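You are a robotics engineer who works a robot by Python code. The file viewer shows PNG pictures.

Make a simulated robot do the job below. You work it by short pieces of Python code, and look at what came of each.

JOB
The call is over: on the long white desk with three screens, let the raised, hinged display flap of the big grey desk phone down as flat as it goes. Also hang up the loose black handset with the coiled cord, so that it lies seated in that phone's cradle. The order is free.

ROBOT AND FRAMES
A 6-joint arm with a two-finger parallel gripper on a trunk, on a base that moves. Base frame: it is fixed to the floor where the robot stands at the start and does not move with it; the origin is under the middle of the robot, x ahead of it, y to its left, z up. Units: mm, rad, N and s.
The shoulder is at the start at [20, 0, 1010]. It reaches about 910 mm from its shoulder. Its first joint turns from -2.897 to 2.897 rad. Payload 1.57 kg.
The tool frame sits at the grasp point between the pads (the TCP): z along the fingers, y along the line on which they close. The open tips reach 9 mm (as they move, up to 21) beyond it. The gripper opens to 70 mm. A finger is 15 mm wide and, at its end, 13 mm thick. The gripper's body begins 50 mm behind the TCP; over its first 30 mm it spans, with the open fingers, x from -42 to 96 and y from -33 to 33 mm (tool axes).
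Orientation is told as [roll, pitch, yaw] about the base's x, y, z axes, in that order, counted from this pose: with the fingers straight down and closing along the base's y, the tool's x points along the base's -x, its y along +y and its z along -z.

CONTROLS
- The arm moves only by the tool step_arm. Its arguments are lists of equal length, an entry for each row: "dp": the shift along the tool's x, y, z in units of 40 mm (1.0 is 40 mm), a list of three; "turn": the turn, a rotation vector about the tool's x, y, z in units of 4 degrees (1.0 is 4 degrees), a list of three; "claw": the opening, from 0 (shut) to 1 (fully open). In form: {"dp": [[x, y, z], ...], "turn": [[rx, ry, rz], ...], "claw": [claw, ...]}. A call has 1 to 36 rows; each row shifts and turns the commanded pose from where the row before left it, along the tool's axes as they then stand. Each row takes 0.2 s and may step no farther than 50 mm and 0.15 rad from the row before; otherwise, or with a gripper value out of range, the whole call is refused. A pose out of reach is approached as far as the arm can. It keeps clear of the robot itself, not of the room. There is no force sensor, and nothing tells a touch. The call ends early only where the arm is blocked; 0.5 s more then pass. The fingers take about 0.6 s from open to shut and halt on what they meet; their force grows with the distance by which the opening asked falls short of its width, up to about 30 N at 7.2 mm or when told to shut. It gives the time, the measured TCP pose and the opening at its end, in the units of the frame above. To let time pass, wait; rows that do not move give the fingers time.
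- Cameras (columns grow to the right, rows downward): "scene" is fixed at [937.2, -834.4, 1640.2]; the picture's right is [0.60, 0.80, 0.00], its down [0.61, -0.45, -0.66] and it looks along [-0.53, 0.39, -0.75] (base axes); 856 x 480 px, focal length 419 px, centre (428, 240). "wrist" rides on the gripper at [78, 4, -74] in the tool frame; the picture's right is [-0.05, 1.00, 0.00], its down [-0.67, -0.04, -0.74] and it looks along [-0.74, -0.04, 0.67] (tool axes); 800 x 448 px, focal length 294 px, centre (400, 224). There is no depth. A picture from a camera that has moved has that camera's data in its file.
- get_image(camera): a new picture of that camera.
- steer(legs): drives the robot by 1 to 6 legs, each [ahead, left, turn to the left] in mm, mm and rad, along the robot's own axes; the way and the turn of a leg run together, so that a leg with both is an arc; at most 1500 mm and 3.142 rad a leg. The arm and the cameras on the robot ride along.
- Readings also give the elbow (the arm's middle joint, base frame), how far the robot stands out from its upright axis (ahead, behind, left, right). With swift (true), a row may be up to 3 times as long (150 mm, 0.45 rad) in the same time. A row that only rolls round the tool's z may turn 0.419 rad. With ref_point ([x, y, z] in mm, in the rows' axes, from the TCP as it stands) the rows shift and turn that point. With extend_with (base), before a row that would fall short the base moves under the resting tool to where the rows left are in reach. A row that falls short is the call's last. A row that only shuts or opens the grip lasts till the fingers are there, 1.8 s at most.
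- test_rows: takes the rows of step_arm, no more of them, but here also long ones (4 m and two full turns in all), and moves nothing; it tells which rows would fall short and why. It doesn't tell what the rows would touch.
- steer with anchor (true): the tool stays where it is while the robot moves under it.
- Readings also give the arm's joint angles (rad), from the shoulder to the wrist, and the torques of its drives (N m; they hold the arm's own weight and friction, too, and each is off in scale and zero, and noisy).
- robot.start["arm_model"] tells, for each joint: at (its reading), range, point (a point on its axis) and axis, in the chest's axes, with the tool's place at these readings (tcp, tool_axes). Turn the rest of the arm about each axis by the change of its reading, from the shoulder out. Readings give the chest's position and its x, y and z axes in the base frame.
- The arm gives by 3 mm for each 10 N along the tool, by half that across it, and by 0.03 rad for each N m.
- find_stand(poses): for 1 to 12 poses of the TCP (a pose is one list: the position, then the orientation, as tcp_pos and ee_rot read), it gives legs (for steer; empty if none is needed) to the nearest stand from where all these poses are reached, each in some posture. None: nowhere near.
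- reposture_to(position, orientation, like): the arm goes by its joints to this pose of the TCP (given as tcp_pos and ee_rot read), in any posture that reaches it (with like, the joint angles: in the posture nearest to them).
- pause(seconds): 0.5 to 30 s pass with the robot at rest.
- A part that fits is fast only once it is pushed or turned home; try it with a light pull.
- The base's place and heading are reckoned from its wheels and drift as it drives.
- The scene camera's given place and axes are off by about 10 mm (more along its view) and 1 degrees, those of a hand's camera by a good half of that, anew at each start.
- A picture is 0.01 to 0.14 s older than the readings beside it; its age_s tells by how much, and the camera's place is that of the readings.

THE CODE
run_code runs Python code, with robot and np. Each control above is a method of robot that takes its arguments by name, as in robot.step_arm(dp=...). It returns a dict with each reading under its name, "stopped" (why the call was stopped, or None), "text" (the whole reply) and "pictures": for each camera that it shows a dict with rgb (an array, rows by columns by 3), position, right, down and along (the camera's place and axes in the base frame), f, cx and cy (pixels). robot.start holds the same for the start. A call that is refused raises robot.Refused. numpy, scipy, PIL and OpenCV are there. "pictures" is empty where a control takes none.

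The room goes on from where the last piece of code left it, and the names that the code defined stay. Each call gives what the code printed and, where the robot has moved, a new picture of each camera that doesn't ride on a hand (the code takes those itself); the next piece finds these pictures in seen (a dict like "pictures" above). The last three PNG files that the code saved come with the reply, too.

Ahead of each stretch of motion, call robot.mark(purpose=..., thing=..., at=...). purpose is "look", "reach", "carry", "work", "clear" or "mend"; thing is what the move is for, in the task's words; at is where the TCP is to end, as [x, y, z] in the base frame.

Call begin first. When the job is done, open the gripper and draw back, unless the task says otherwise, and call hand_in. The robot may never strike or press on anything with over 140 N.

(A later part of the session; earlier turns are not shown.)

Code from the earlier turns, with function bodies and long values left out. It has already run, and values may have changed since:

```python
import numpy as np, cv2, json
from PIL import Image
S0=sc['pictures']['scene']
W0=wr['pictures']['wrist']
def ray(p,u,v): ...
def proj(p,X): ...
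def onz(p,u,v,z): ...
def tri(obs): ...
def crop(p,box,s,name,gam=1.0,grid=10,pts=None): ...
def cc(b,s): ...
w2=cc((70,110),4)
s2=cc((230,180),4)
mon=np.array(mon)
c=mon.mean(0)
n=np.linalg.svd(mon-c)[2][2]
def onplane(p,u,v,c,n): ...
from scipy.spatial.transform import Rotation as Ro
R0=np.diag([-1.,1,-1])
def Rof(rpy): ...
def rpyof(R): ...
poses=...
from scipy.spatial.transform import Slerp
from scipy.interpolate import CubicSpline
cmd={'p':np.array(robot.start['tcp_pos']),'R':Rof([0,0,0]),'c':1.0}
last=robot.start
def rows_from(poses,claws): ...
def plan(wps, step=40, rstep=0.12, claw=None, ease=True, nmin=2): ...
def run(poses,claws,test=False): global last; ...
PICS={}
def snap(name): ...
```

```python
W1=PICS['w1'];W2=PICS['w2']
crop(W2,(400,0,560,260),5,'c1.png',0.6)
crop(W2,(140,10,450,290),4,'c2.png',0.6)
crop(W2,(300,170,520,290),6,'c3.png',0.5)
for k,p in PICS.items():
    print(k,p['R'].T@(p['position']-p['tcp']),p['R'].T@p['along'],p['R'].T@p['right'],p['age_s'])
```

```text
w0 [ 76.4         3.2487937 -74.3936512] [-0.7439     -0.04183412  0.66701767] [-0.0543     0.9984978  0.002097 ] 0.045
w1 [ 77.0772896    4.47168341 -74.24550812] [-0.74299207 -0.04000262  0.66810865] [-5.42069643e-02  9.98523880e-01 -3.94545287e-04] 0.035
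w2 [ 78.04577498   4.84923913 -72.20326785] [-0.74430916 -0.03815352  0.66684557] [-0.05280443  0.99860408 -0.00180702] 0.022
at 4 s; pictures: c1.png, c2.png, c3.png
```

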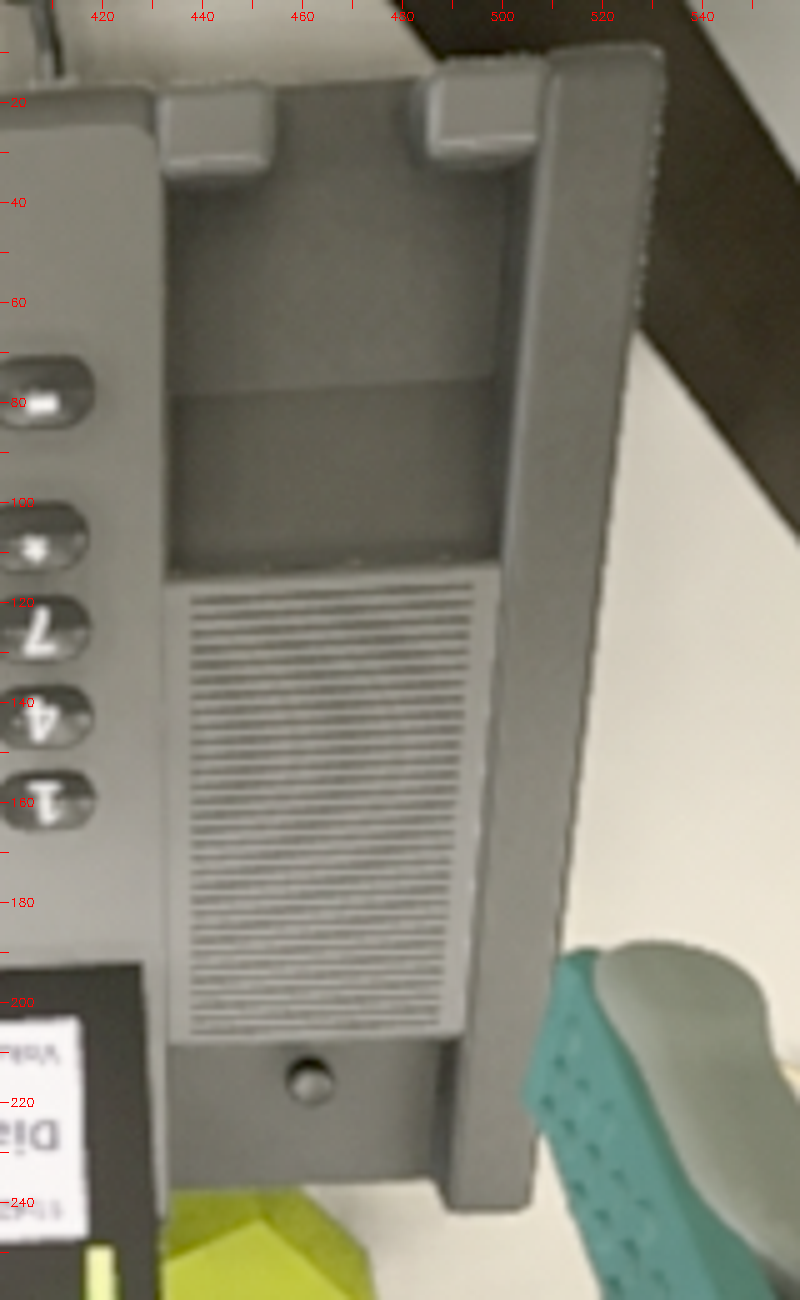

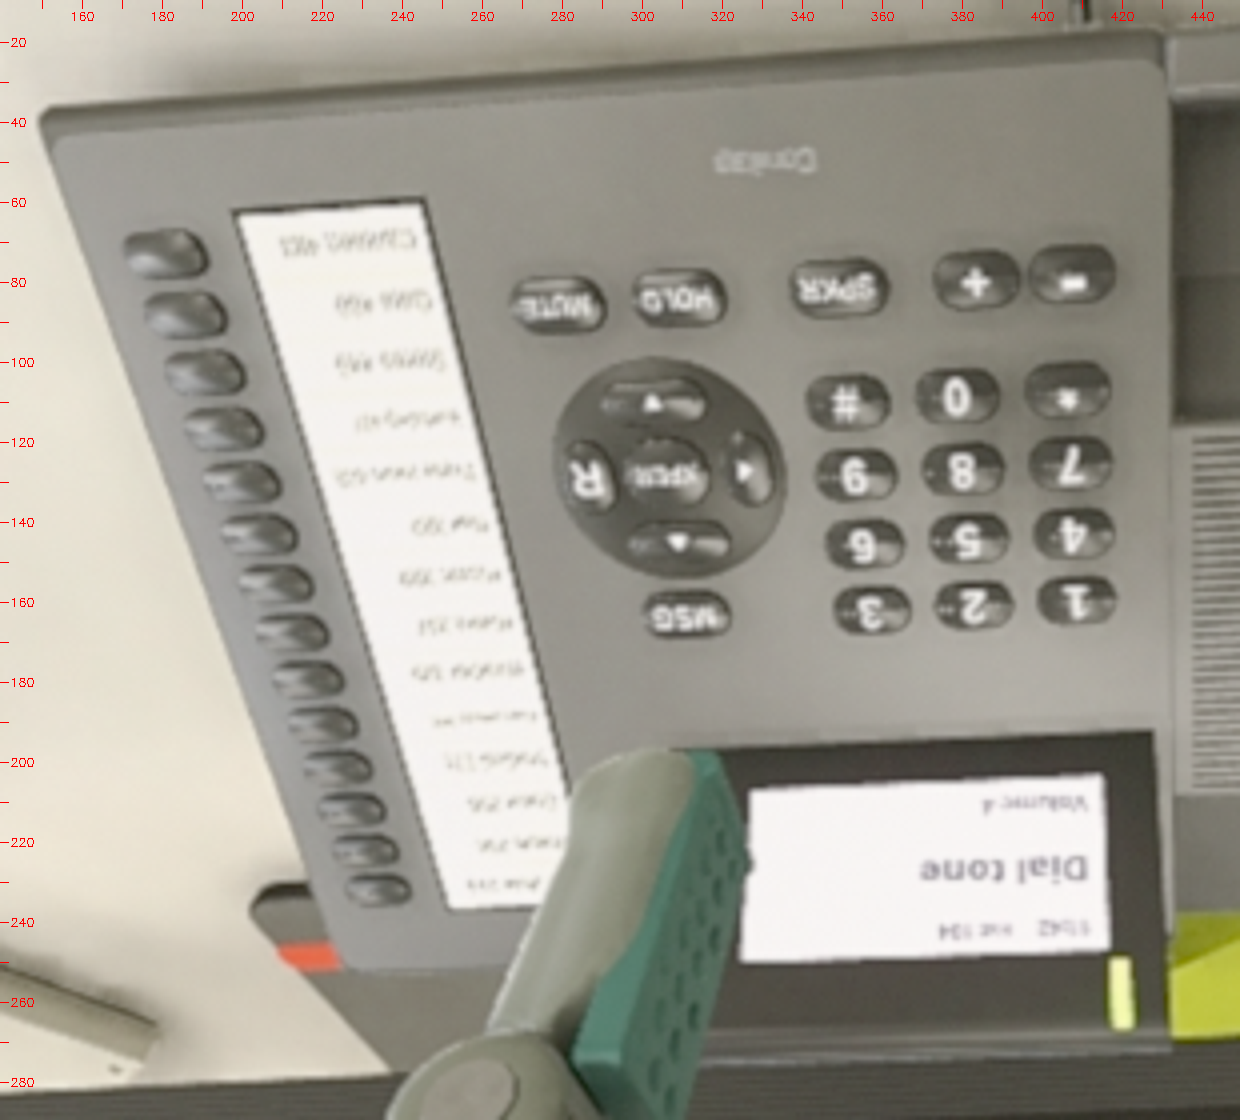

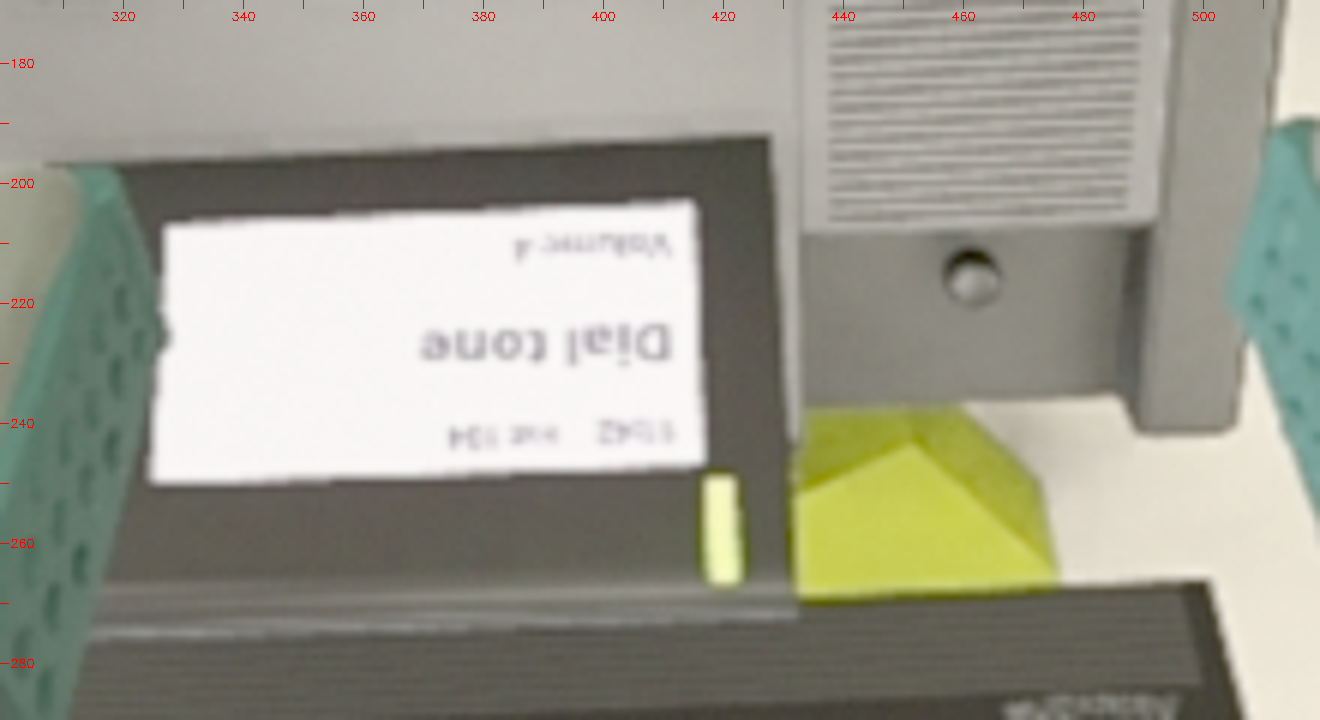

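```python
from scipy.optimize import least_squares
a0=cc((470,10),4);a1=cc((270,85),5);b1=cc((400,0),5);b2=cc((140,10),4);b3=cc((300,170),6);sS=cc((470,130),9)
OBS={}
def add(n,**k): OBS.setdefault(n,{}).update(k)
add('dLR',w0=a0(612,846),w1=a1(658,799),w2=b3(163,225),s=sS(652,507))
add('dLL',w0=a0(880,686),w1=a1(972,748),w2=b3(696,201),s=sS(592,320))
add('dUL',w0=a0(993,795),w1=a1(998,911),w2=b3(707,465),s=sS(670,235))
add('dUR',w0=a0(702,949),w1=a1(677,958),w2=b3(150,484),s=sS(738,407))
add('fLR',w0=a0(529,861),w1=a1(575,776),s=sS(655,588))
add('fLL',w0=a0(896,632),w1=a1(1009,704),w2=b3(770,136),s=sS(568,335))
add('led',w0=a0(1033,817),w1=a1(1013,947),w2=b3(722,529),s=sS(686,200))
add('fULb',w0=a0(1120,825),w1=a1(1062,991),w2=b3(798,617))
add('fURb',w0=a0(672,1040),w1=a1(597,1050),s=sS(832,430))
add('sLL',w1=a1(356,383),w2=b2(422,203),s=sS(288,767))
add('sLR',w1=a1(216,416),w2=b2(236,213),s=sS(310,858))
add('sUR',w1=a1(406,926),w2=b2(449,909),s=sS(848,700))
add('sUL',w0=a0(545,958),w1=a1(530,906),s=sS(812,610))
for n,x,y,z in [('k0',(581,579),(803,463),(956,398)),('k8',(617,607),(815,516),(962,469)),('k5',(650,635),(825,571),(968,541)),('k2',(686,663),(836,623),(973,605)),('k*',(657,521),(897,445),(1068,399)),('k-',(610,478),(891,358),(1073,283)),('k+',(551,522),(812,370),(976,283)),('k#',(516,631),(708,482),(846,402)),('k3',(616,711),(747,641),(870,612)),('nD',(405,707),(550,505),(653,403)),('nU',(466,755),(579,607),(678,543)),('nL',(476,699),(629,545),(745,470))]:
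    add(n,w0=a0(*x),w1=a1(*y),w2=b2(*z))
add('spkLL',w0=a0(965,312),w1=a1(1233,403),w2=b1(501,560),s=sS(333,290))
add('spkLR',w0=a0(748,476),w1=a1(995,452),w2=b1(166,580),s=sS(358,392))
add('spkUL',w0=a0(1197,512),w2=b1(464,1036),s=sS(585,205))
add('spkUR',w1=a1(1040,757),w2=b1(170,1045))
add('hook',w0=a0(1093,597),w1=a1(1149,765),w2=b1(311,1085))
add('creaseL',w0=a0(868,238),w1=a1(1208,272),w2=b1(494,374))
add('stopL',w0=a0(737,226),w1=a1(1136,160),w2=b1(428,158))
add('stopR',w0=a0(645,310),w1=a1(1022,188),w2=b1(270,166))
add('green',w0=a0(1192,620),w1=a1(1137,842),w2=b3(911,443))
add('paper',w0=w2(828,96),s=s2(572,343)); add('pen',w0=w2(1118,507),s=s2(862,535)); add('red',w0=w2(482,678),s=(314,471))
for i,(a,b) in enumerate([((787,371),(610,124)),((745,433),(629,124)),((654,419),(641,157)),((618,365),(630,187))]): add('map%d'%i,w0=a,s=b)
PICS['s']=S0
# gripper mask
gm=np.full((448,800),255,np.uint8)
cv2.fillPoly(gm,[np.array([(280,190),(335,190),(335,290),(375,345),(470,345),(500,280),(500,182),(560,182),(620,270),(570,380),(600,448),(255,448),(290,375),(228,290)])],0)
sift=cv2.SIFT_create(contrastThreshold=0.02)
def feats(p,mask=gm):
    g=cv2.resize(cv2.cvtColor(p['rgb'],cv2.COLOR_RGB2GRAY),None,fx=2,fy=2,interpolation=cv2.INTER_CUBIC)
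    k,d=sift.detectAndCompute(g,cv2.resize(mask,None,fx=2,fy=2,interpolation=0))
    return np.array([[(x.pt[0]-0.25+0.5)/2-0.5,(x.pt[1]-0.25+0.5)/2-0.5] for x in k]),d
def match(n1,n2,tol=2.5,m1=gm,m2=gm,cams=None):
    cams=cams or PICS
    k1,d1=feats(PICS[n1],m1);k2,d2=feats(PICS[n2],m2);c=0
    for m,n in cv2.BFMatcher().knnMatch(d1,d2,k=2):
        if m.distance<0.7*n.distance:
            X,e=tri([(cams[n1],*k1[m.queryIdx]),(cams[n2],*k2[m.trainIdx])])
            dd=(X-cams[n1]['position'])@cams[n1]['along']
            if 80<dd<1500 and max(e)/np.linalg.norm(X-cams[n1]['position'])*294<tol and X[2]>740:
                add('a_%s_%s_%d'%(n1,n2,c),**{n1:tuple(k1[m.queryIdx]),n2:tuple(k2[m.trainIdx])});c+=1
    print(n1,n2,c)
match('w0','w1');match('w1','w2');match('w0','w2')
for n in ['dLR','dLL','k0','spkLL','sLL']:
    print(n,tri([(PICS[k],*v) for k,v in OBS[n].items() if k!='s']))
```

```text
w0 w1 89
w1 w2 117
w0 w2 45
dLR (array([414.97282969, -62.63582596, 851.71178094]), [3.0, 1.2, 1.9])
dLL (array([339.65205021, -26.45685621, 859.86337867]), [2.1, 1.9, 1.2])
k0 (array([330.18625795, -94.04895481, 812.67497113]), [3.1, 1.8, 1.5])
spkLL (array([249.25274502, -34.60111547, 814.32083904]), [2.2, 2.3, 0.9])
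sLL (array([ 401.32519154, -178.58978849,  785.56854674]), [0.2, 0.2])
at 4 s; pictures: none, as the robot has not moved
```

```python
from scipy.sparse import lil_matrix
def camR(p):
    M=np.c_[p['right'],p['down'],p['along']];u,_,vt=np.linalg.svd(M);return u@vt
def undist(uv,p,k1):
    x=(np.array(uv)-[p['cx']-0.5,p['cy']-0.5])/p['f']; return x
def bundle(names=None,k1free=True,base_groups={},verbose=True):
    names=names or list(PICS)
    pts=[n for n,o in OBS.items() if sum(k in names for k in o)>=2]
    X0=np.array([tri([(PICS[k],*v) for k,v in OBS[n].items() if k in names])[0] for n in pts])
    ob=[(names.index(k),i,*v,(0.7 if n.startswith('a_') else 0.5)) for i,n in enumerate(pts) for k,v in OBS[n].items() if k in names]
    ob=np.array(ob);ci=ob[:,0].astype(int);pi=ob[:,1].astype(int)
    nc=len(names);G=16
    def cams(x):
        out=[]
        for j,k in enumerate(names):
            p=PICS[k];R=camR(p);t=np.array(p['position'],float);d=x[G+6*j:G+6*j+6]
            if k.startswith('s'):
                out.append((t+d[:3]*10,R@Ro.from_rotvec(d[3:]*0.017).as_matrix(),p['f'],x[8]*0.02))
            else:
                t=t+R@(x[:3]*4)+d[:3]*1.0;R=R@Ro.from_rotvec(x[3:6]*0.008).as_matrix()@Ro.from_rotvec(d[3:]*0.003).as_matrix()
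                if k in base_groups:
                    Rb=Ro.from_rotvec([0,0,x[11]*0.02]).as_matrix();t=Rb@t+np.array([x[9]*10,x[10]*10,0]);R=Rb@R
                out.append((t,R,p['f']*(1+x[7]*0.003),x[6]*0.02*k1free))
        return out
    cx=np.array([[PICS[k]['cx']-0.5,PICS[k]['cy']-0.5] for k in names])
    def res(x):
        C=cams(x);X=x[G+6*nc:].reshape(-1,3)
        T=np.array([c[0] for c in C])[ci];R=np.array([c[1] for c in C])[ci];f=np.array([c[2] for c in C])[ci];k=np.array([c[3] for c in C])[ci]
        d=np.einsum('nij,ni->nj',R,X[pi]-T);u=d[:,:2]/d[:,2:];u=u*(1+k*(u**2).sum(1))[:,None]
        r=(u*f[:,None]+cx[ci]-ob[:,2:4])/ob[:,4:5]
        r=r*np.sqrt(2*(np.sqrt(1+r**2/2)-1)*2/np.maximum(r**2,1e-12)+(r**2<1e-12))
        return np.r_[r.ravel(),x[:G+6*nc]]
    x0=np.r_[np.zeros(G+6*nc),X0.ravel()]
    Sp=lil_matrix((2*len(ob)+G+6*nc,len(x0)),dtype=int)
    for i in range(len(ob)):
        Sp[2*i:2*i+2,:G]=1;Sp[2*i:2*i+2,G+6*ci[i]:G+6*ci[i]+6]=1;Sp[2*i:2*i+2,G+6*nc+3*pi[i]:G+6*nc+3*pi[i]+3]=1
    for i in range(G+6*nc):Sp[2*len(ob)+i,i]=1
    from scipy.optimize._numdiff import approx_derivative,group_columns
    Sp=Sp.tocsr();gr=group_columns(Sp);x=x0;lam=1e-3;r=res(x)
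    for it in range(40):
        J=approx_derivative(res,x,method='2-point',abs_step=1e-4,sparsity=(Sp,gr));H=(J.T@J).toarray();g=J.T@r
        for _ in range(8):
            dx=-np.linalg.solve(H+lam*np.diag(np.diag(H))*1e-3,g);r2=res(x+dx)
            if r2@r2<r@r:break
            lam*=10
        else:break
        imp=r@r-r2@r2;x=x+dx;r=r2;lam/=5
        if imp<1e-3:break
    cov=np.linalg.inv(H+1e-9*np.eye(len(H)));sd=np.sqrt(np.diag(cov))
    C=cams(x);CAM={}
    for k,c in zip(names,C):
        CAM[k]=dict(PICS[k],position=c[0],right=c[1][:,0],down=c[1][:,1],along=c[1][:,2],f=c[2],k1=c[3],cx=PICS[k]['cx']-0.5,cy=PICS[k]['cy']-0.5)
    X=dict(zip(pts,x[G+6*nc:].reshape(-1,3)));SD=dict(zip(pts,sd[G+6*nc:].reshape(-1,3)))
    rr=np.linalg.norm(r[:2*len(ob)].reshape(-1,2),axis=1)
    if verbose:
        print('rms',np.sqrt((rr**2).mean()),'mount t',(x[:3]*4).round(1),(sd[:3]*4).round(1),'rot deg',np.degrees(x[3:6]*.008).round(2),np.degrees(sd[3:6]*.008).round(2),'k1',x[6]*.02,sd[6]*.02,'f',x[7]*.003,'base',x[9:12]*[10,10,.02])
        for j,k in enumerate(names):print(k,x[G+6*j:G+6*j+6].round(1))
        print('bad',[(pts[pi[i]],names[ci[i]],round(rr[i],1)) for i in np.argsort(-rr)[:8]])
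    return CAM,X,SD,x[:G],{(pts[pi[i]]) for i in range(len(ob)) if rr[i]>2.2}
CAM,X,SD,GX,bad=bundle()
for n in bad:
    if n.startswith('a_'): del OBS[n]
CAM,X,SD,GX,bad=bundle()
for n in X:
    if not n.startswith('a_'):print(n,X[n].round(1),SD[n].round(1))
```

```text
rms 0.7552680126622199 mount t [-1.8 -1.1 -1.6] [1.9 3.1 2.9] rot deg [-0.05 -0.46 -0.38] [0.19 0.28 0.28] k1 0.00033597240964321407 0.001625542652395256 f -0.0022349575439982146 base [0. 0. 0.]
w0 [-0.3 -0.   1.6  0.9  0.5 -0.1]
w1 [ 0.4  0.6 -1.6 -0.4 -0.7  0. ]
w2 [-0.1 -0.6  0.  -0.6 -0.2 -0.2]
s [ 0.   0.3 -0.1 -0.9 -0.2 -0.9]
bad [('green', 'w0', np.float64(7.8)), ('a_w0_w2_42', 'w0', np.float64(4.8)), ('a_w0_w2_35', 'w0', np.float64(4.0)), ('a_w0_w1_85', 'w1', np.float64(3.9)), ('green', 'w2', np.float64(3.8)), ('a_w1_w2_86', 'w1', np.float64(3.5)), ('a_w1_w2_96', 'w1', np.float64(3.4)), ('a_w0_w2_41', 'w2', np.float64(3.3))]
rms 0.5992160161590451 mount t [-2.2 -1.  -1.6] [1.9 3.1 2.9] rot deg [ 0.03 -0.44 -0.32] [0.2  0.28 0.28] k1 0.0009087541324158435 0.0016297288570126178 f -0.001942281010962651 base [0. 0. 0.]
w0 [-0.3 -0.   1.2  0.8  0.5 -0.2]
w1 [ 0.4  0.5 -1.3 -0.3 -0.7  0. ]
w2 [-0.1 -0.5  0.1 -0.4 -0.2 -0.1]
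s [ 0.2  0.2 -0.2 -0.8 -0.3 -0.8]
bad [('green', 'w0', np.float64(7.8)), ('green', 'w2', np.float64(3.8)), ('a_w0_w2_30', 'w0', np.float64(2.6)), ('a_w0_w2_29', 'w0', np.float64(2.2)), ('a_w0_w2_6', 'w2', np.float64(2.0)), ('stopR', 'w2', np.float64(1.9)), ('a_w0_w1_44', 'w1', np.float64(1.8)), ('dLL', 's', np.float64(1.7))]
dLR [422.3 -61.3 845.3] [3.3 3.  4.5]
dLL [349.7 -16.5 845.8] [3.  3.  4.6]
dUL [360.   -1.2 883.6] [3.1 3.  4.5]
dUR [431.1 -46.3 884.7] [3.4 3.  4.4]
fLR [441.3 -76.5 834.2] [3.4 3.1 4.6]
fLL [338.9 -11.3 833.2] [2.9 3.  4.7]
led [359.6   2.4 893.5] [3.1 3.1 4.4]
fULb [359.6  22.9 897.7] [3.9 5.2 5.2]
fURb [464.2 -45.9 899.5] [3.6 3.1 4.4]
sLL [ 404.  -183.4  787. ] [3.2 2.7 4.7]
sLR [ 436.4 -204.6  787.8] [3.4 2.9 4.7]
sUR [517.1 -78.3 848.9] [3.9 3.3 4.5]
sUL [484.  -57.4 848.3] [3.7 3.3 4.5]
k0 [335.1 -93.9 804.8] [2.9 2.7 4.8]
k8 [341.4 -83.2 811.9] [2.9 2.7 4.9]
k5 [349.7 -70.6 816.5] [3.  2.9 4.9]
k2 [355.3 -60.8 824.9] [3.1 3.  4.9]
k* [316.7 -78.3 801.4] [2.8 2.7 4.9]
k- [303.4 -95.9 795.8] [2.7 2.5 4.8]
k+ [ 319.2 -107.1  795.6] [2.8 2.5 4.8]
k# [ 354.  -107.6  806.9] [3.  2.7 4.8]
k3 [375.7 -72.9 824.8] [3.3 3.  4.9]
nD [ 388.5 -131.   805.1] [3.3 2.7 4.8]
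nU [ 403.6 -107.8  815.6] [3.4 2.9 4.9]
nL [ 382.1 -109.6  808.9] [3.2 2.8 4.9]
spkLL [252.5 -30.8 803.4] [2.5 2.6 4.8]
spkLR [300.1 -61.9 805.2] [2.7 2.6 4.8]
spkUL [295.6  37.5 838.2] [2.8 3.2 4.7]
spkUR [341.4   2.6 842.3] [3.8 5.4 6.6]
hook [327.5  37.2 834.2] [3.2 4.  5.1]
creaseL [241.  -49.3 780. ] [2.4 2.5 4.9]
stopL [237.  -84.9 777. ] [2.4 2.3 4.8]
stopR [258.1 -99.8 779.7] [2.4 2.3 4.8]
green [395.6 161.9 762.1] [5.8 9.4 7.9]
paper [ 316.6 -557.1  746.7] [3.9 3.4 5.1]
pen [ 547.2 -491.4  754.5] [4.6 4.  5. ]
red [ 675.4 -895.4  766.4] [6.5 6.6 5.5]
map0 [ 480.9   60.8 1028.8] [4.1 3.6 4.2]
map1 [ 542.    24.9 1079.8] [4.5 3.7 4.1]
map2 [ 619.1  -21.3 1054.8] [4.8 3.8 4.2]
map3 [630.6 -29.6 978.3] [4.7 3.9 4.3]
at 4 s; pictures: none, as the robot has not moved
```

```python
del OBS['green']
crop(W0,(270,185,345,305),9,'c1.png',0.8,grid=5)
crop(W2,(490,180,565,300),9,'c2.png',0.8,grid=5)
crop(W0,(490,180,565,300),9,'c3.png',0.8,grid=5)
# nominal mount
def mount(GX):
    Rs=[PICS[k]['R'].T@camR(PICS[k]) for k in PICS if k.startswith('w')]
    Rm=Ro.from_matrix(np.array(Rs)).mean().as_matrix()
    t=np.array([78,4,-74.])
    return t+Rm@(GX[:3]*4), Rm@Ro.from_rotvec(GX[3:6]*.008).as_matrix()
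tm,Rm=mount(GX);print(tm,Rm)
TC=dict(position=tm,right=Rm[:,0],down=Rm[:,1],along=Rm[:,2],f=293.6,cx=399.5,cy=223.5)
for x in (7.5,-7.5):
    for y in (-34.85,34.85): print(x,y,proj(TC,[x,y,9]).round(1))
```

```text
[ 79.98969836   1.87645812 -74.33256043] [[-0.05574575 -0.66697994 -0.74298733]
 [ 0.99840244 -0.0303669  -0.04764896]
 [ 0.00921868 -0.74445659  0.66760722]]
7.5 -34.85 [[315.4 190.3]]
7.5 34.85 [[502.1 183.5]]
-7.5 -34.85 [[325.1 217.3]]
-7.5 34.85 [[494.6 211.9]]
at 4 s; pictures: c1.png, c2.png, c3.png
```

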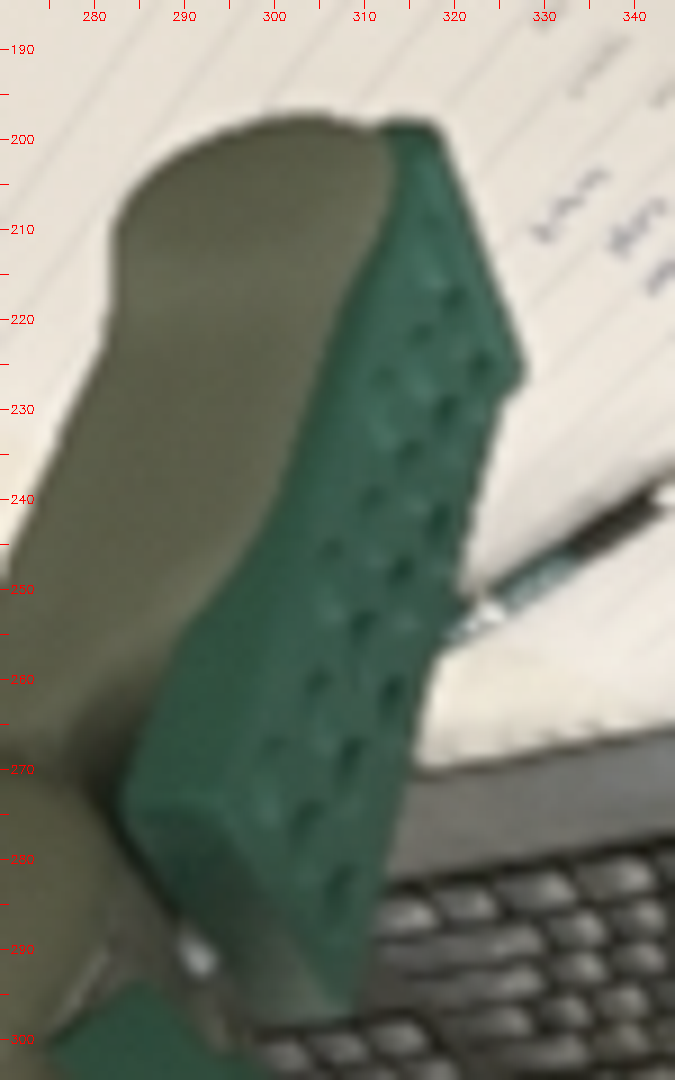

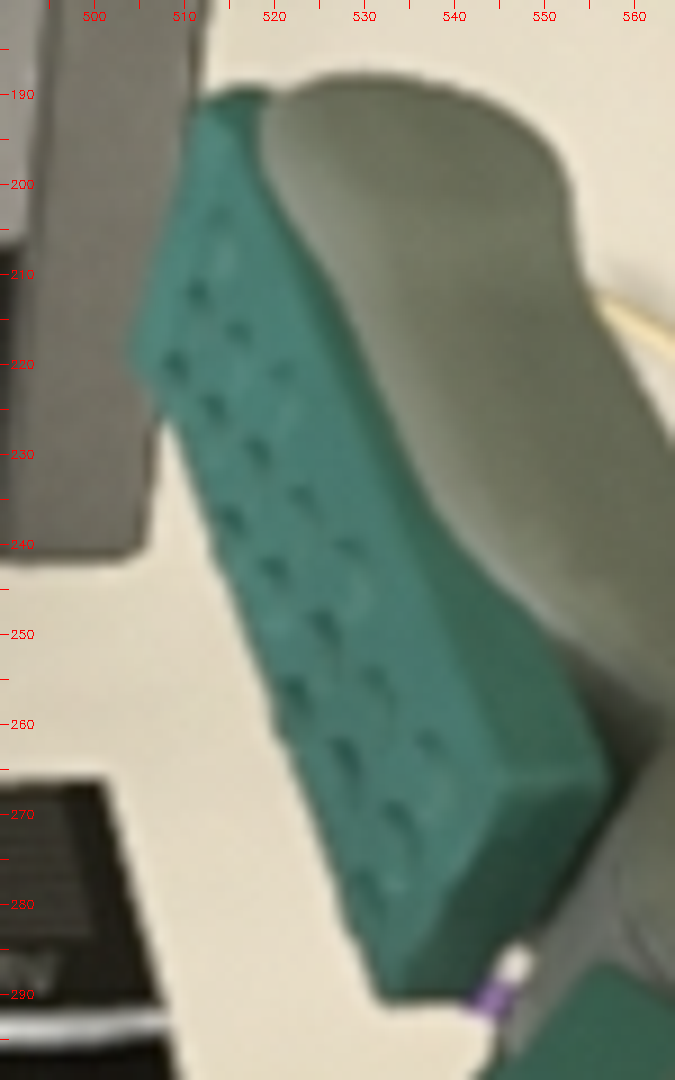

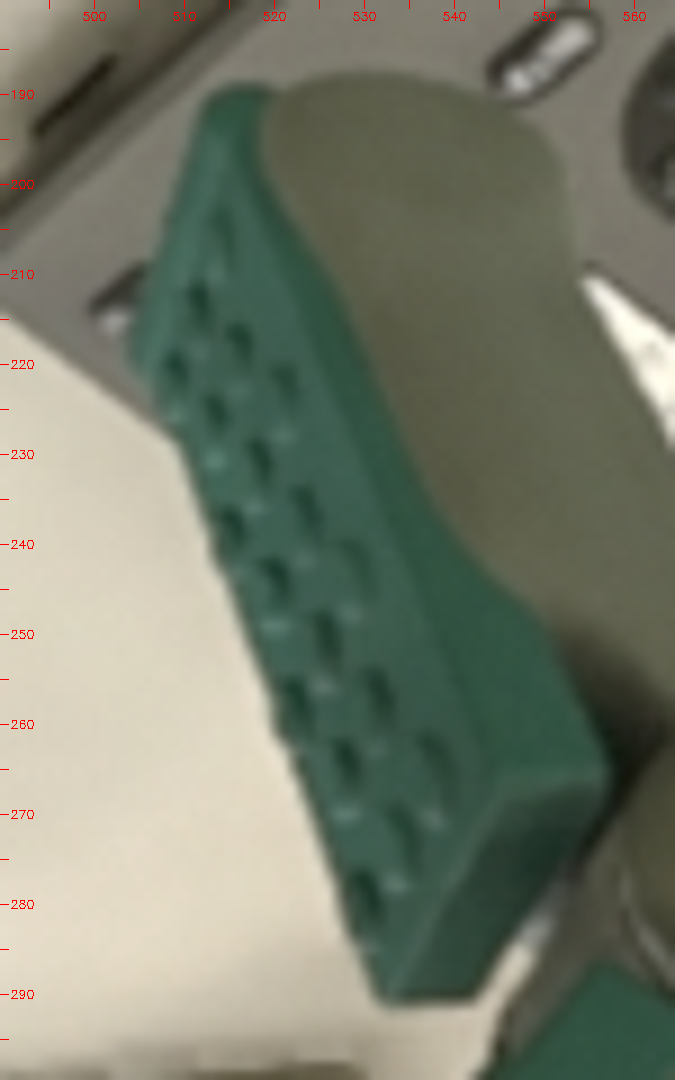

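```python
FO=np.array([(318.5,198.5),(328.3,226),(294,274),(308.5,298),(511.8,189.5),(503.5,219),(544.5,266),(531,291)])
Rn=Ro.from_matrix(np.array([PICS[k]['R'].T@camR(PICS[k]) for k in ('w0','w1','w2')])).mean().as_matrix()
def fres(g,e):
    t=np.array([78,4,-74.])+Rn@(g[:3]*4);R=Rn@Ro.from_rotvec(g[3:6]*.008).as_matrix()
    w=7.5+e[0]*0.7;w2_=7.5+e[1]*1.5;z2=-22+e[2]*10;h=35+e[3]*0.3;zt=9+e[4]*0.5
    Pn=np.array([(w,-h,zt),(-w,-h,zt),(w2_,-h,z2),(-w2_,-h,z2),(w,h,zt),(-w,h,zt),(w2_,h,z2),(-w2_,h,z2)])
    d=(Pn-t)@R;return ((d[:,:2]/d[:,2:]*294.1+[399.5,223.5]-FO)/0.7).ravel()
o=least_squares(lambda x:np.r_[fres(x[:6],x[6:]),x[:3],(x[3:6]-GX[3:6])*2,x[6:]],np.zeros(11))
print(o.x.round(2),fres(o.x[:6],o.x[6:]).round(1));print(o.x[:3]*4,np.degrees(o.x[3:6]*.008),np.array([78,4,-74.])+Rn@(o.x[:3]*4))
import inspect
```

```text
[-1.12 -0.75  0.81  1.18 -0.95  0.27 -0.11 -0.24 -0.12  0.21 -0.13] [-2.5 -0.9 -2.3 -1.   2.2  0.1  1.6  0.1  2.6 -0.2  2.1 -0.9 -1.8  0.6
 -2.   1.6]
[-4.46325145 -2.981003    3.23929914] [ 0.543068   -0.43480359  0.12194966] [ 77.81716991  -0.47937408 -69.61801046]
at 4 s; pictures: none, as the robot has not moved
```

```python
def fres(g,e):
    t=np.array([78,4,-74.])+Rn@(g[:3]*4);R=Rn@Ro.from_rotvec(g[3:6]*.008).as_matrix()
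    w=7.5+e[0]*0.7;w2_=7.5+e[1]*1.5;z2=-22+e[2]*10;h=34.8+e[3]*0.5;zt=9+e[4]*0.7;h2=35.5+e[5]*2
    Pn=np.array([(w,-h,zt),(-w,-h,zt),(w2_,-h2,z2),(-w2_,-h2,z2),(w,h,zt),(-w,h,zt),(w2_,h2,z2),(-w2_,h2,z2)])
    d=(Pn-t)@R;return ((d[:,:2]/d[:,2:]*294.1+[399.5,223.5]-FO)/0.7).ravel()
def bundle(names=None,base_groups={},verbose=True,fixk=True):
    names=names or list(PICS)
    pts=[n for n,o in OBS.items() if sum(k in names for k in o)>=2]
    X0=np.array([tri([(PICS[k],*v) for k,v in OBS[n].items() if k in names])[0] for n in pts])
    ob=[(names.index(k),i,*v,(0.7 if n.startswith('a_') else 0.6)) for i,n in enumerate(pts) for k,v in OBS[n].items() if k in names]
    ob=np.array(ob);ci=ob[:,0].astype(int);pi=ob[:,1].astype(int)
    nc=len(names);G=18
    def cams(x):
        out=[]
        for j,k in enumerate(names):
            p=PICS[k];R=camR(p);t=np.array(p['position'],float);d=x[G+6*j:G+6*j+6]
            if k.startswith('s'):
                out.append((t+d[:3]*10,R@Ro.from_rotvec(d[3:]*0.017).as_matrix(),p['f']))
            else:
                t=0.5*t+0.5*(p['tcp']+p['R']@np.array([78,4,-74.]))
                t=t+R@(x[:3]*4)+d[:3]*0.8;R=R@Ro.from_rotvec(x[3:6]*0.008).as_matrix()@Ro.from_rotvec(d[3:]*0.003).as_matrix()
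                if k in base_groups:
                    Rb=Ro.from_rotvec([0,0,x[11]*0.02]).as_matrix();t=Rb@t+np.array([x[9]*10,x[10]*10,x[8]*1.0]);R=Rb@R
                out.append((t,R,p['f']*(1+x[7]*0.001)))
        return out
    cx=np.array([[PICS[k]['cx']-0.5,PICS[k]['cy']-0.5] for k in names])
    def res(x):
        C=cams(x);X=x[G+6*nc:].reshape(-1,3)
        T=np.array([c[0] for c in C])[ci];R=np.array([c[1] for c in C])[ci];f=np.array([c[2] for c in C])[ci]
        d=np.einsum('nij,ni->nj',R,X[pi]-T);u=d[:,:2]/d[:,2:]
        r=(u*f[:,None]+cx[ci]-ob[:,2:4])/ob[:,4:5]
        r=r*np.sqrt(2/(np.sqrt(1+r**2/2)+1))
        return np.r_[r.ravel(),x[:G+6*nc],fres(x[:6],x[12:18])]
    x0=np.r_[np.zeros(G+6*nc),X0.ravel()]
    Sp=lil_matrix((2*len(ob)+G+6*nc+16,len(x0)),dtype=int)
    for i in range(len(ob)):
        Sp[2*i:2*i+2,:G]=1;Sp[2*i:2*i+2,G+6*ci[i]:G+6*ci[i]+6]=1;Sp[2*i:2*i+2,G+6*nc+3*pi[i]:G+6*nc+3*pi[i]+3]=1
    for i in range(G+6*nc):Sp[2*len(ob)+i,i]=1
    Sp[-16:,:G]=1
    from scipy.optimize._numdiff import approx_derivative,group_columns
    Sp=Sp.tocsr();gr=group_columns(Sp);x=x0;lam=1e-3;r=res(x)
    for it in range(40):
        J=approx_derivative(res,x,method='2-point',abs_step=1e-4,sparsity=(Sp,gr));H=(J.T@J).toarray();g=J.T@r
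        for _ in range(8):
            dx=-np.linalg.solve(H+lam*np.diag(np.diag(H))*1e-3+1e-9*np.eye(len(H)),g);r2=res(x+dx)
            if r2@r2<r@r:break
            lam*=10
        else:break
        imp=r@r-r2@r2;x=x+dx;r=r2;lam/=5
        if imp<1e-3:break
    cov=np.linalg.inv(H+1e-9*np.eye(len(H)));sd=np.sqrt(np.diag(cov))
    C=cams(x);CAM={}
    for k,c in zip(names,C):
        CAM[k]=dict(PICS[k],position=c[0],right=c[1][:,0],down=c[1][:,1],along=c[1][:,2],f=c[2],cx=PICS[k]['cx']-0.5,cy=PICS[k]['cy']-0.5)
    X=dict(zip(pts,x[G+6*nc:].reshape(-1,3)));SD=dict(zip(pts,sd[G+6*nc:].reshape(-1,3)))
    rr=np.linalg.norm(r[:2*len(ob)].reshape(-1,2),axis=1)
    if verbose:
        print('rms',np.sqrt((rr**2).mean()).round(2),'mount t',(x[:3]*4).round(1),(sd[:3]*4).round(1),'rot deg',np.degrees(x[3:6]*.008).round(2),np.degrees(sd[3:6]*.008).round(2),'base',(x[8:12]*[1,10,10,.02]).round(4),'fing',x[12:18].round(1),np.abs(r[-16:]).max().round(1))
        for j,k in enumerate(names):print(k,x[G+6*j:G+6*j+6].round(1),end='; ')
        print('\nbad',[(pts[pi[i]],names[ci[i]],float(round(rr[i],1))) for i in np.argsort(-rr)[:8]])
    return CAM,X,SD,x[:G],{(pts[pi[i]]) for i in range(len(ob)) if rr[i]>2.0}
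CAM,X,SD,GX,bad=bundle()
def phoneframe(X):
    up=(X['sUL']-X['sLL']+X['sUR']-X['sLR']);hr=(X['fLR']-X['fLL']+X['dLR']-X['dLL']+X['dUR']-X['dUL'])
    yaw=0.5*(np.arctan2(up[1],up[0])+np.arctan2(hr[1],hr[0])+np.pi/2);sl=np.arctan2(up[2],np.hypot(*up[:2]))
    r=np.array([np.sin(yaw),-np.cos(yaw),0]);u=np.array([np.cos(yaw)*np.cos(sl),np.sin(yaw)*np.cos(sl),np.sin(sl)])
    print('yaw',yaw,np.arctan2(up[1],up[0]),'slope',np.degrees(sl))
    return (X['sUL']+X['sLL']+X['sUR']+X['sLR'])/4,np.c_[r,u,np.cross(r,u)],yaw,sl
PO,PR,pyaw,psl=phoneframe(X);print(PO)
for n in X:
    if not n.startswith('a_'):print(n,X[n].round(1),SD[n].round(1),((X[n]-PO)@PR).round(1))
```

```text
rms 0.47 mount t [-4.1 -4.1  1.4] [0.4 0.6 1.3] rot deg [ 0.01 -0.63  0.22] [0.18 0.2  0.12] base [0. 0. 0. 0.] fing [ 0.2 -0.2 -0.1  0.3 -0.2  0.4] 0.7
w0 [-0.   0.1  1.1  1.1  0.6 -0.3]; w1 [ 0.   0.7 -0.7 -0.5 -0.8 -0.2]; w2 [-0.  -0.8 -0.3 -0.8 -0.4 -0.4]; s [ 0.5 -0.4 -0.6 -0.7 -0.2 -0.4]; 
bad [('a_w0_w2_30', 'w0', 3.3), ('a_w0_w2_29', 'w0', 3.0), ('a_w0_w2_6', 'w2', 2.1), ('a_w0_w1_44', 'w1', 1.8), ('stopR', 'w2', 1.7), ('a_w0_w2_6', 'w0', 1.6), ('a_w1_w2_101', 'w1', 1.6), ('a_w0_w1_71', 'w1', 1.5)]
yaw 0.9958129623412637 0.9925487727305587 slope 22.20055953780493
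[ 463.92668735 -132.77636011  812.25281857]
dLR [426.5 -62.3 839.8] [1.9 2.  2.3] [-69.7  46.3  10.8]
dLL [353.8 -16.6 840.6] [1.7 2.3 2.4] [-155.6   45.5   12. ]
dUL [364.4  -1.2 878.6] [1.7 2.4 2.2] [-155.1   77.2   40.1]
dUR [435.6 -47.4 879.4] [2.  2.1 2.1] [-70.2  77.4  41. ]
fLR [445.4 -77.8 828.5] [2.1 2.1 2.4] [-45.5  39.5   1.5]
fLL [342.8 -11.2 827.9] [1.6 2.3 2.4] [-167.8   39.4    0.8]
led [364.1   2.4 888.5] [1.7 2.4 2.1] [-157.3   83.6   48.2]
fULb [364.5  23.6 892.5] [3.4 5.3 3.8] [-168.5  101.8   45.1]
fURb [469.  -47.3 894.2] [2.2 2.2 2.1] [-42.2 100.   47.7]
sLL [ 406.6 -185.1  781.1] [1.8 1.5 2.6] [-19.7 -81.3  -0.5]
sLR [ 438.9 -206.7  781.9] [2.  1.5 2.5] [ 19.2 -81.5   0.5]
sUR [521.7 -80.3 843.3] [2.4 2.1 2.3] [19.9 81.5  0.3]
sUL [488.6 -59.  842.7] [2.2 2.2 2.3] [-19.4  81.2  -0.3]
k0 [338.3 -94.2 799. ] [1.6 1.9 2.8] [-126.3  -38.3    1.3]
k8 [344.8 -83.5 806.2] [1.7 2.  2.9] [-126.7  -24.     3.2]
k5 [353.3 -70.9 810.8] [1.8 2.2 3. ] [-126.5   -8.2    1.8]
k2 [359.1 -61.1 819.2] [2.  2.4 3. ] [-126.9    5.5    5.3]
k* [319.9 -78.4 795.7] [1.5 2.  2.8] [-150.5  -36.5   -3. ]
k- [306.3 -96.1 790.1] [1.4 1.8 2.7] [-152.2  -59.2    0.2]
k+ [ 322.1 -107.5  789.8] [1.5 1.7 2.7] [-132.8  -60.3    0.4]
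k# [ 357.3 -108.3  801. ] [1.7 1.8 2.8] [-102.8  -38.9    3.8]
k3 [379.5 -73.5 819.1] [2.1 2.3 3.1] [-103.1    6.1    4.9]
nD [ 391.8 -132.1  799.1] [2.  1.7 2.8] [-60.9 -40.8   2.5]
nU [ 407.2 -108.9  809.7] [2.3 2.  3. ] [-60.6 -11.    1.8]
nL [ 385.5 -110.5  803. ] [2.  1.9 2.9] [-77.9 -25.7   0.5]
spkLL [255.6 -30.1 798.1] [1.3 2.  2.4] [-230.7  -30.5   -2.9]
spkLR [303.3 -61.7 799.6] [1.4 1.9 2.5] [-173.4  -30.5   -1.2]
spkUL [299.7  38.3 833.2] [1.5 2.6 2.5] [-230.9   58.2   -1.1]
spkUR [345.7   2.9 837. ] [3.3 5.9 6.1] [-173.    55.2    4.2]
hook [331.9  37.9 829. ] [2.1 3.8 3.4] [-203.6   72.4  -11.5]
creaseL [243.8 -48.6 774.7] [1.3 1.9 2.6] [-230.5  -59.6  -16.3]
stopL [239.4 -84.5 771.6] [1.2 1.6 2.5] [-214.6  -90.9   -6.8]
stopR [260.6 -99.6 774.2] [1.3 1.6 2.6] [-188.7  -91.    -4. ]
paper [ 314.9 -558.9  740. ] [2.5 2.  3.4] [ 106.6 -433.4   98.8]
pen [ 547.4 -495.   747.2] [3.1 2.1 3.1] [ 267.  -264.    37.4]
red [ 673.7 -903.   756.2] [4.5 3.7 3.7] [ 594.9 -514.   149.3]
map0 [ 487.3   60.3 1024.9] [2.2 2.6 1.7] [-85.4 242.1 130.9]
map1 [ 549.    23.5 1076.1] [2.5 2.5 1.7] [-13.6 264.  177.2]
map2 [ 626.2  -23.9 1050.5] [2.8 2.4 1.9] [ 76.9 256.3 152.7]
map3 [637.1 -32.4 973.4] [2.8 2.5 2.1] [ 90.8 226.1  81.8]
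at 4 s; pictures: none, as the robot has not moved
```

```python
def PW(r,u,n): return PO+PR@np.array([r,u,n])
print('foot',((onz(CAM['s'],545,231,740)-PO)@[np.cos(pyaw),np.sin(pyaw),0]),((onz(CAM['s'],555.5,230,740)-PO)@[np.cos(pyaw),np.sin(pyaw),0]))
Rp=Rof([0,-0.30,pyaw]);tipT=np.array([-7.0,0,20.5])
def face(phi,s,off,h=(46.4,5.0),d=5.0,r=-108):
    # point s mm along the flap from the hinge, off mm above its face
    c,si=np.cos(phi),np.sin(phi)
    return PW(r,h[0]+s*c-(d+off)*si,h[1]+s*si+(d+off)*c)
pre=face(np.radians(43),62,20)-Rp@tipT;print(pre,face(np.radians(43),62,0))
robot.mark(purpose='reach',thing='display flap of the desk phone',at=pre.round().tolist())
ps,cl=plan([(pre,Rp)],step=25,claw=0.0)
run(ps,cl);snap('w3')
```

```text
foot 49.375582644677024 80.29971946345933
[390.49747233 -47.49440489 918.69867975] [407.30216201 -21.56211715 892.79405882]
stopped None t 6.2 tcp [390.8, -46.6, 919.0] [0.001, -0.3, 0.999] w 0.0 | err [0.3 0.9 0.3]
 q [0.274, 0.175, 0.0, 2.297, 0.496, 0.641, -1.669] tau [0.67, -11.01, 1.39, -7.42, 0.42, 0.1, -0.28]
at 6 s; pictures: scene, w3.png
```

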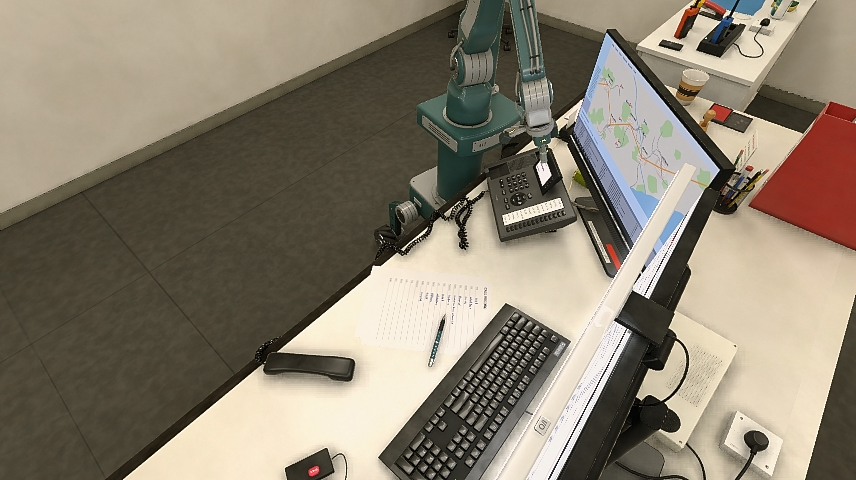

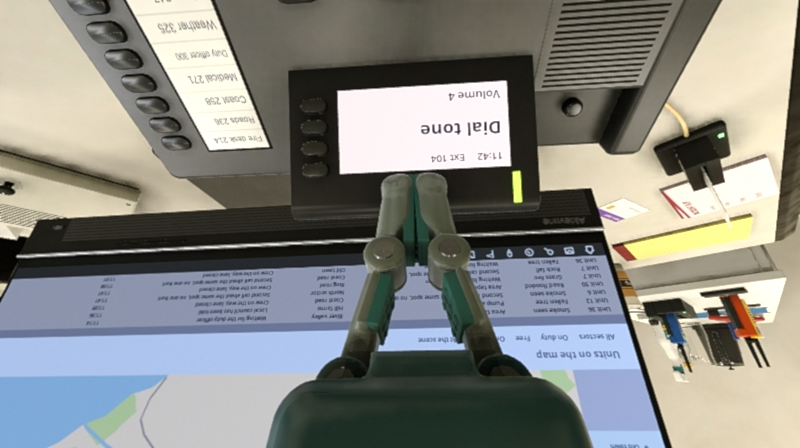

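```python
W3=PICS['w3']
crop(W3,(270,40,560,240),5,'c1.png',0.55)
crop(W3,(510,0,700,170),6,'c2.png',0.55)
from scipy.ndimage import map_coordinates
def edgefit(p,a,b,w=3,n=30,lo=0.12,hi=0.88):
    g=cv2.cvtColor(p['rgb'],cv2.COLOR_RGB2GRAY).astype(float);a=np.array(a,float);b=np.array(b,float)
    t=(b-a)/np.linalg.norm(b-a);nn=np.array([-t[1],t[0]]);s=np.arange(-w,w+.01,0.25);Q=[]
    for f in np.linspace(lo,hi,n):
        c=a+(b-a)*f;pp=c+s[:,None]*nn;v=map_coordinates(g,[pp[:,1],pp[:,0]],order=1)
        d=np.abs(np.gradient(v));k=np.argmax(d);m=(np.abs(s-s[k])<=1.5)*d**2
        Q.append(c+nn*(m@s)/m.sum())
    Q=np.array(Q);keep=np.ones(n,bool)
    for _ in range(4):
        c=Q[keep].mean(0);v=np.linalg.svd(Q[keep]-c)[2][1];e=np.abs((Q-c)@v);keep=e<max(0.3,np.percentile(e,65))
    return np.r_[v,-v@c]
def quad(p,C,**k):
    L=[edgefit(p,C[i],C[(i+1)%4],**k) for i in range(4)];o=[]
    for i in range(4):
        x=np.cross(L[i-1],L[i]);o.append(tuple(x[:2]/x[2]))
    return o
DN=['dLR','dLL','dUL','dUR']
for n,uv in zip(DN,[(337,90),(507,81),(511,166),(339,173)]): OBS[n]['w3']=uv
for k in ['w0','w1','w2','w3']:
    q=quad(PICS[k],[OBS[n][k] for n in DN]);print(k,(np.array(q)-[OBS[n][k] for n in DN]).round(1).tolist())
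    for n,uv in zip(DN,q):OBS[n][k]=uv
SN=['sLL','sLR','sUR','sUL']
q=quad(W1,[OBS[n]['w1'] for n in SN]);print((np.array(q)-[OBS[n]['w1'] for n in SN]).round(1).tolist())
for n in DN+['sUR','sUL','fLR','fLL','hook','spkUL']:
    c=dict(W3);R=camR(W3);c['position']=W3['position']+R@(GX[:3]*4);R=R@Ro.from_rotvec(GX[3:6]*.008).as_matrix();c.update(right=R[:,0],down=R[:,1],along=R[:,2],cx=399.5,cy=223.5)
    print(n,proj(c,X[n]).round(1),OBS[n].get('w3'))
```

```text
w0 [[-0.2, 0.3], [-0.5, 0.3], [0.6, 0.3], [-0.5, 0.0]]
w1 [[0.4, 0.2], [-0.5, 0.5], [0.0, -0.1], [-0.1, -0.5]]
w2 [[1.0, -0.1], [-0.3, 0.5], [-0.5, 0.1], [0.1, -0.0]]
w3 [[-0.3, 0.3], [-0.6, -1.1], [-0.3, -0.3], [0.3, 0.7]]
[[-0.2, 0.5], [0.3, 0.2], [0.2, -0.1], [-0.3, 0.2]]
dLR [[331.7  88.3]] (np.float64(336.6770054876653), np.float64(90.34395690534996))
dLL [[508.   76.4]] (np.float64(506.35184926151095), np.float64(79.92856732791887))
dUL [[509.5 165.4]] (np.float64(510.6842399527483), np.float64(165.68803722157278))
dUR [[335.7 175.1]] (np.float64(339.3281932576846), np.float64(173.74284207861263))
sUR [[204.6 150.3]] None
sUL [[266.6 146.1]] None
fLR [[285.   70.9]] None
fLL [[529.6  54.3]] None
hook [[571.5 107.3]] None
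spkUL [[641.7  85.1]] None
at 6 s; pictures: c1.png, c2.png
```

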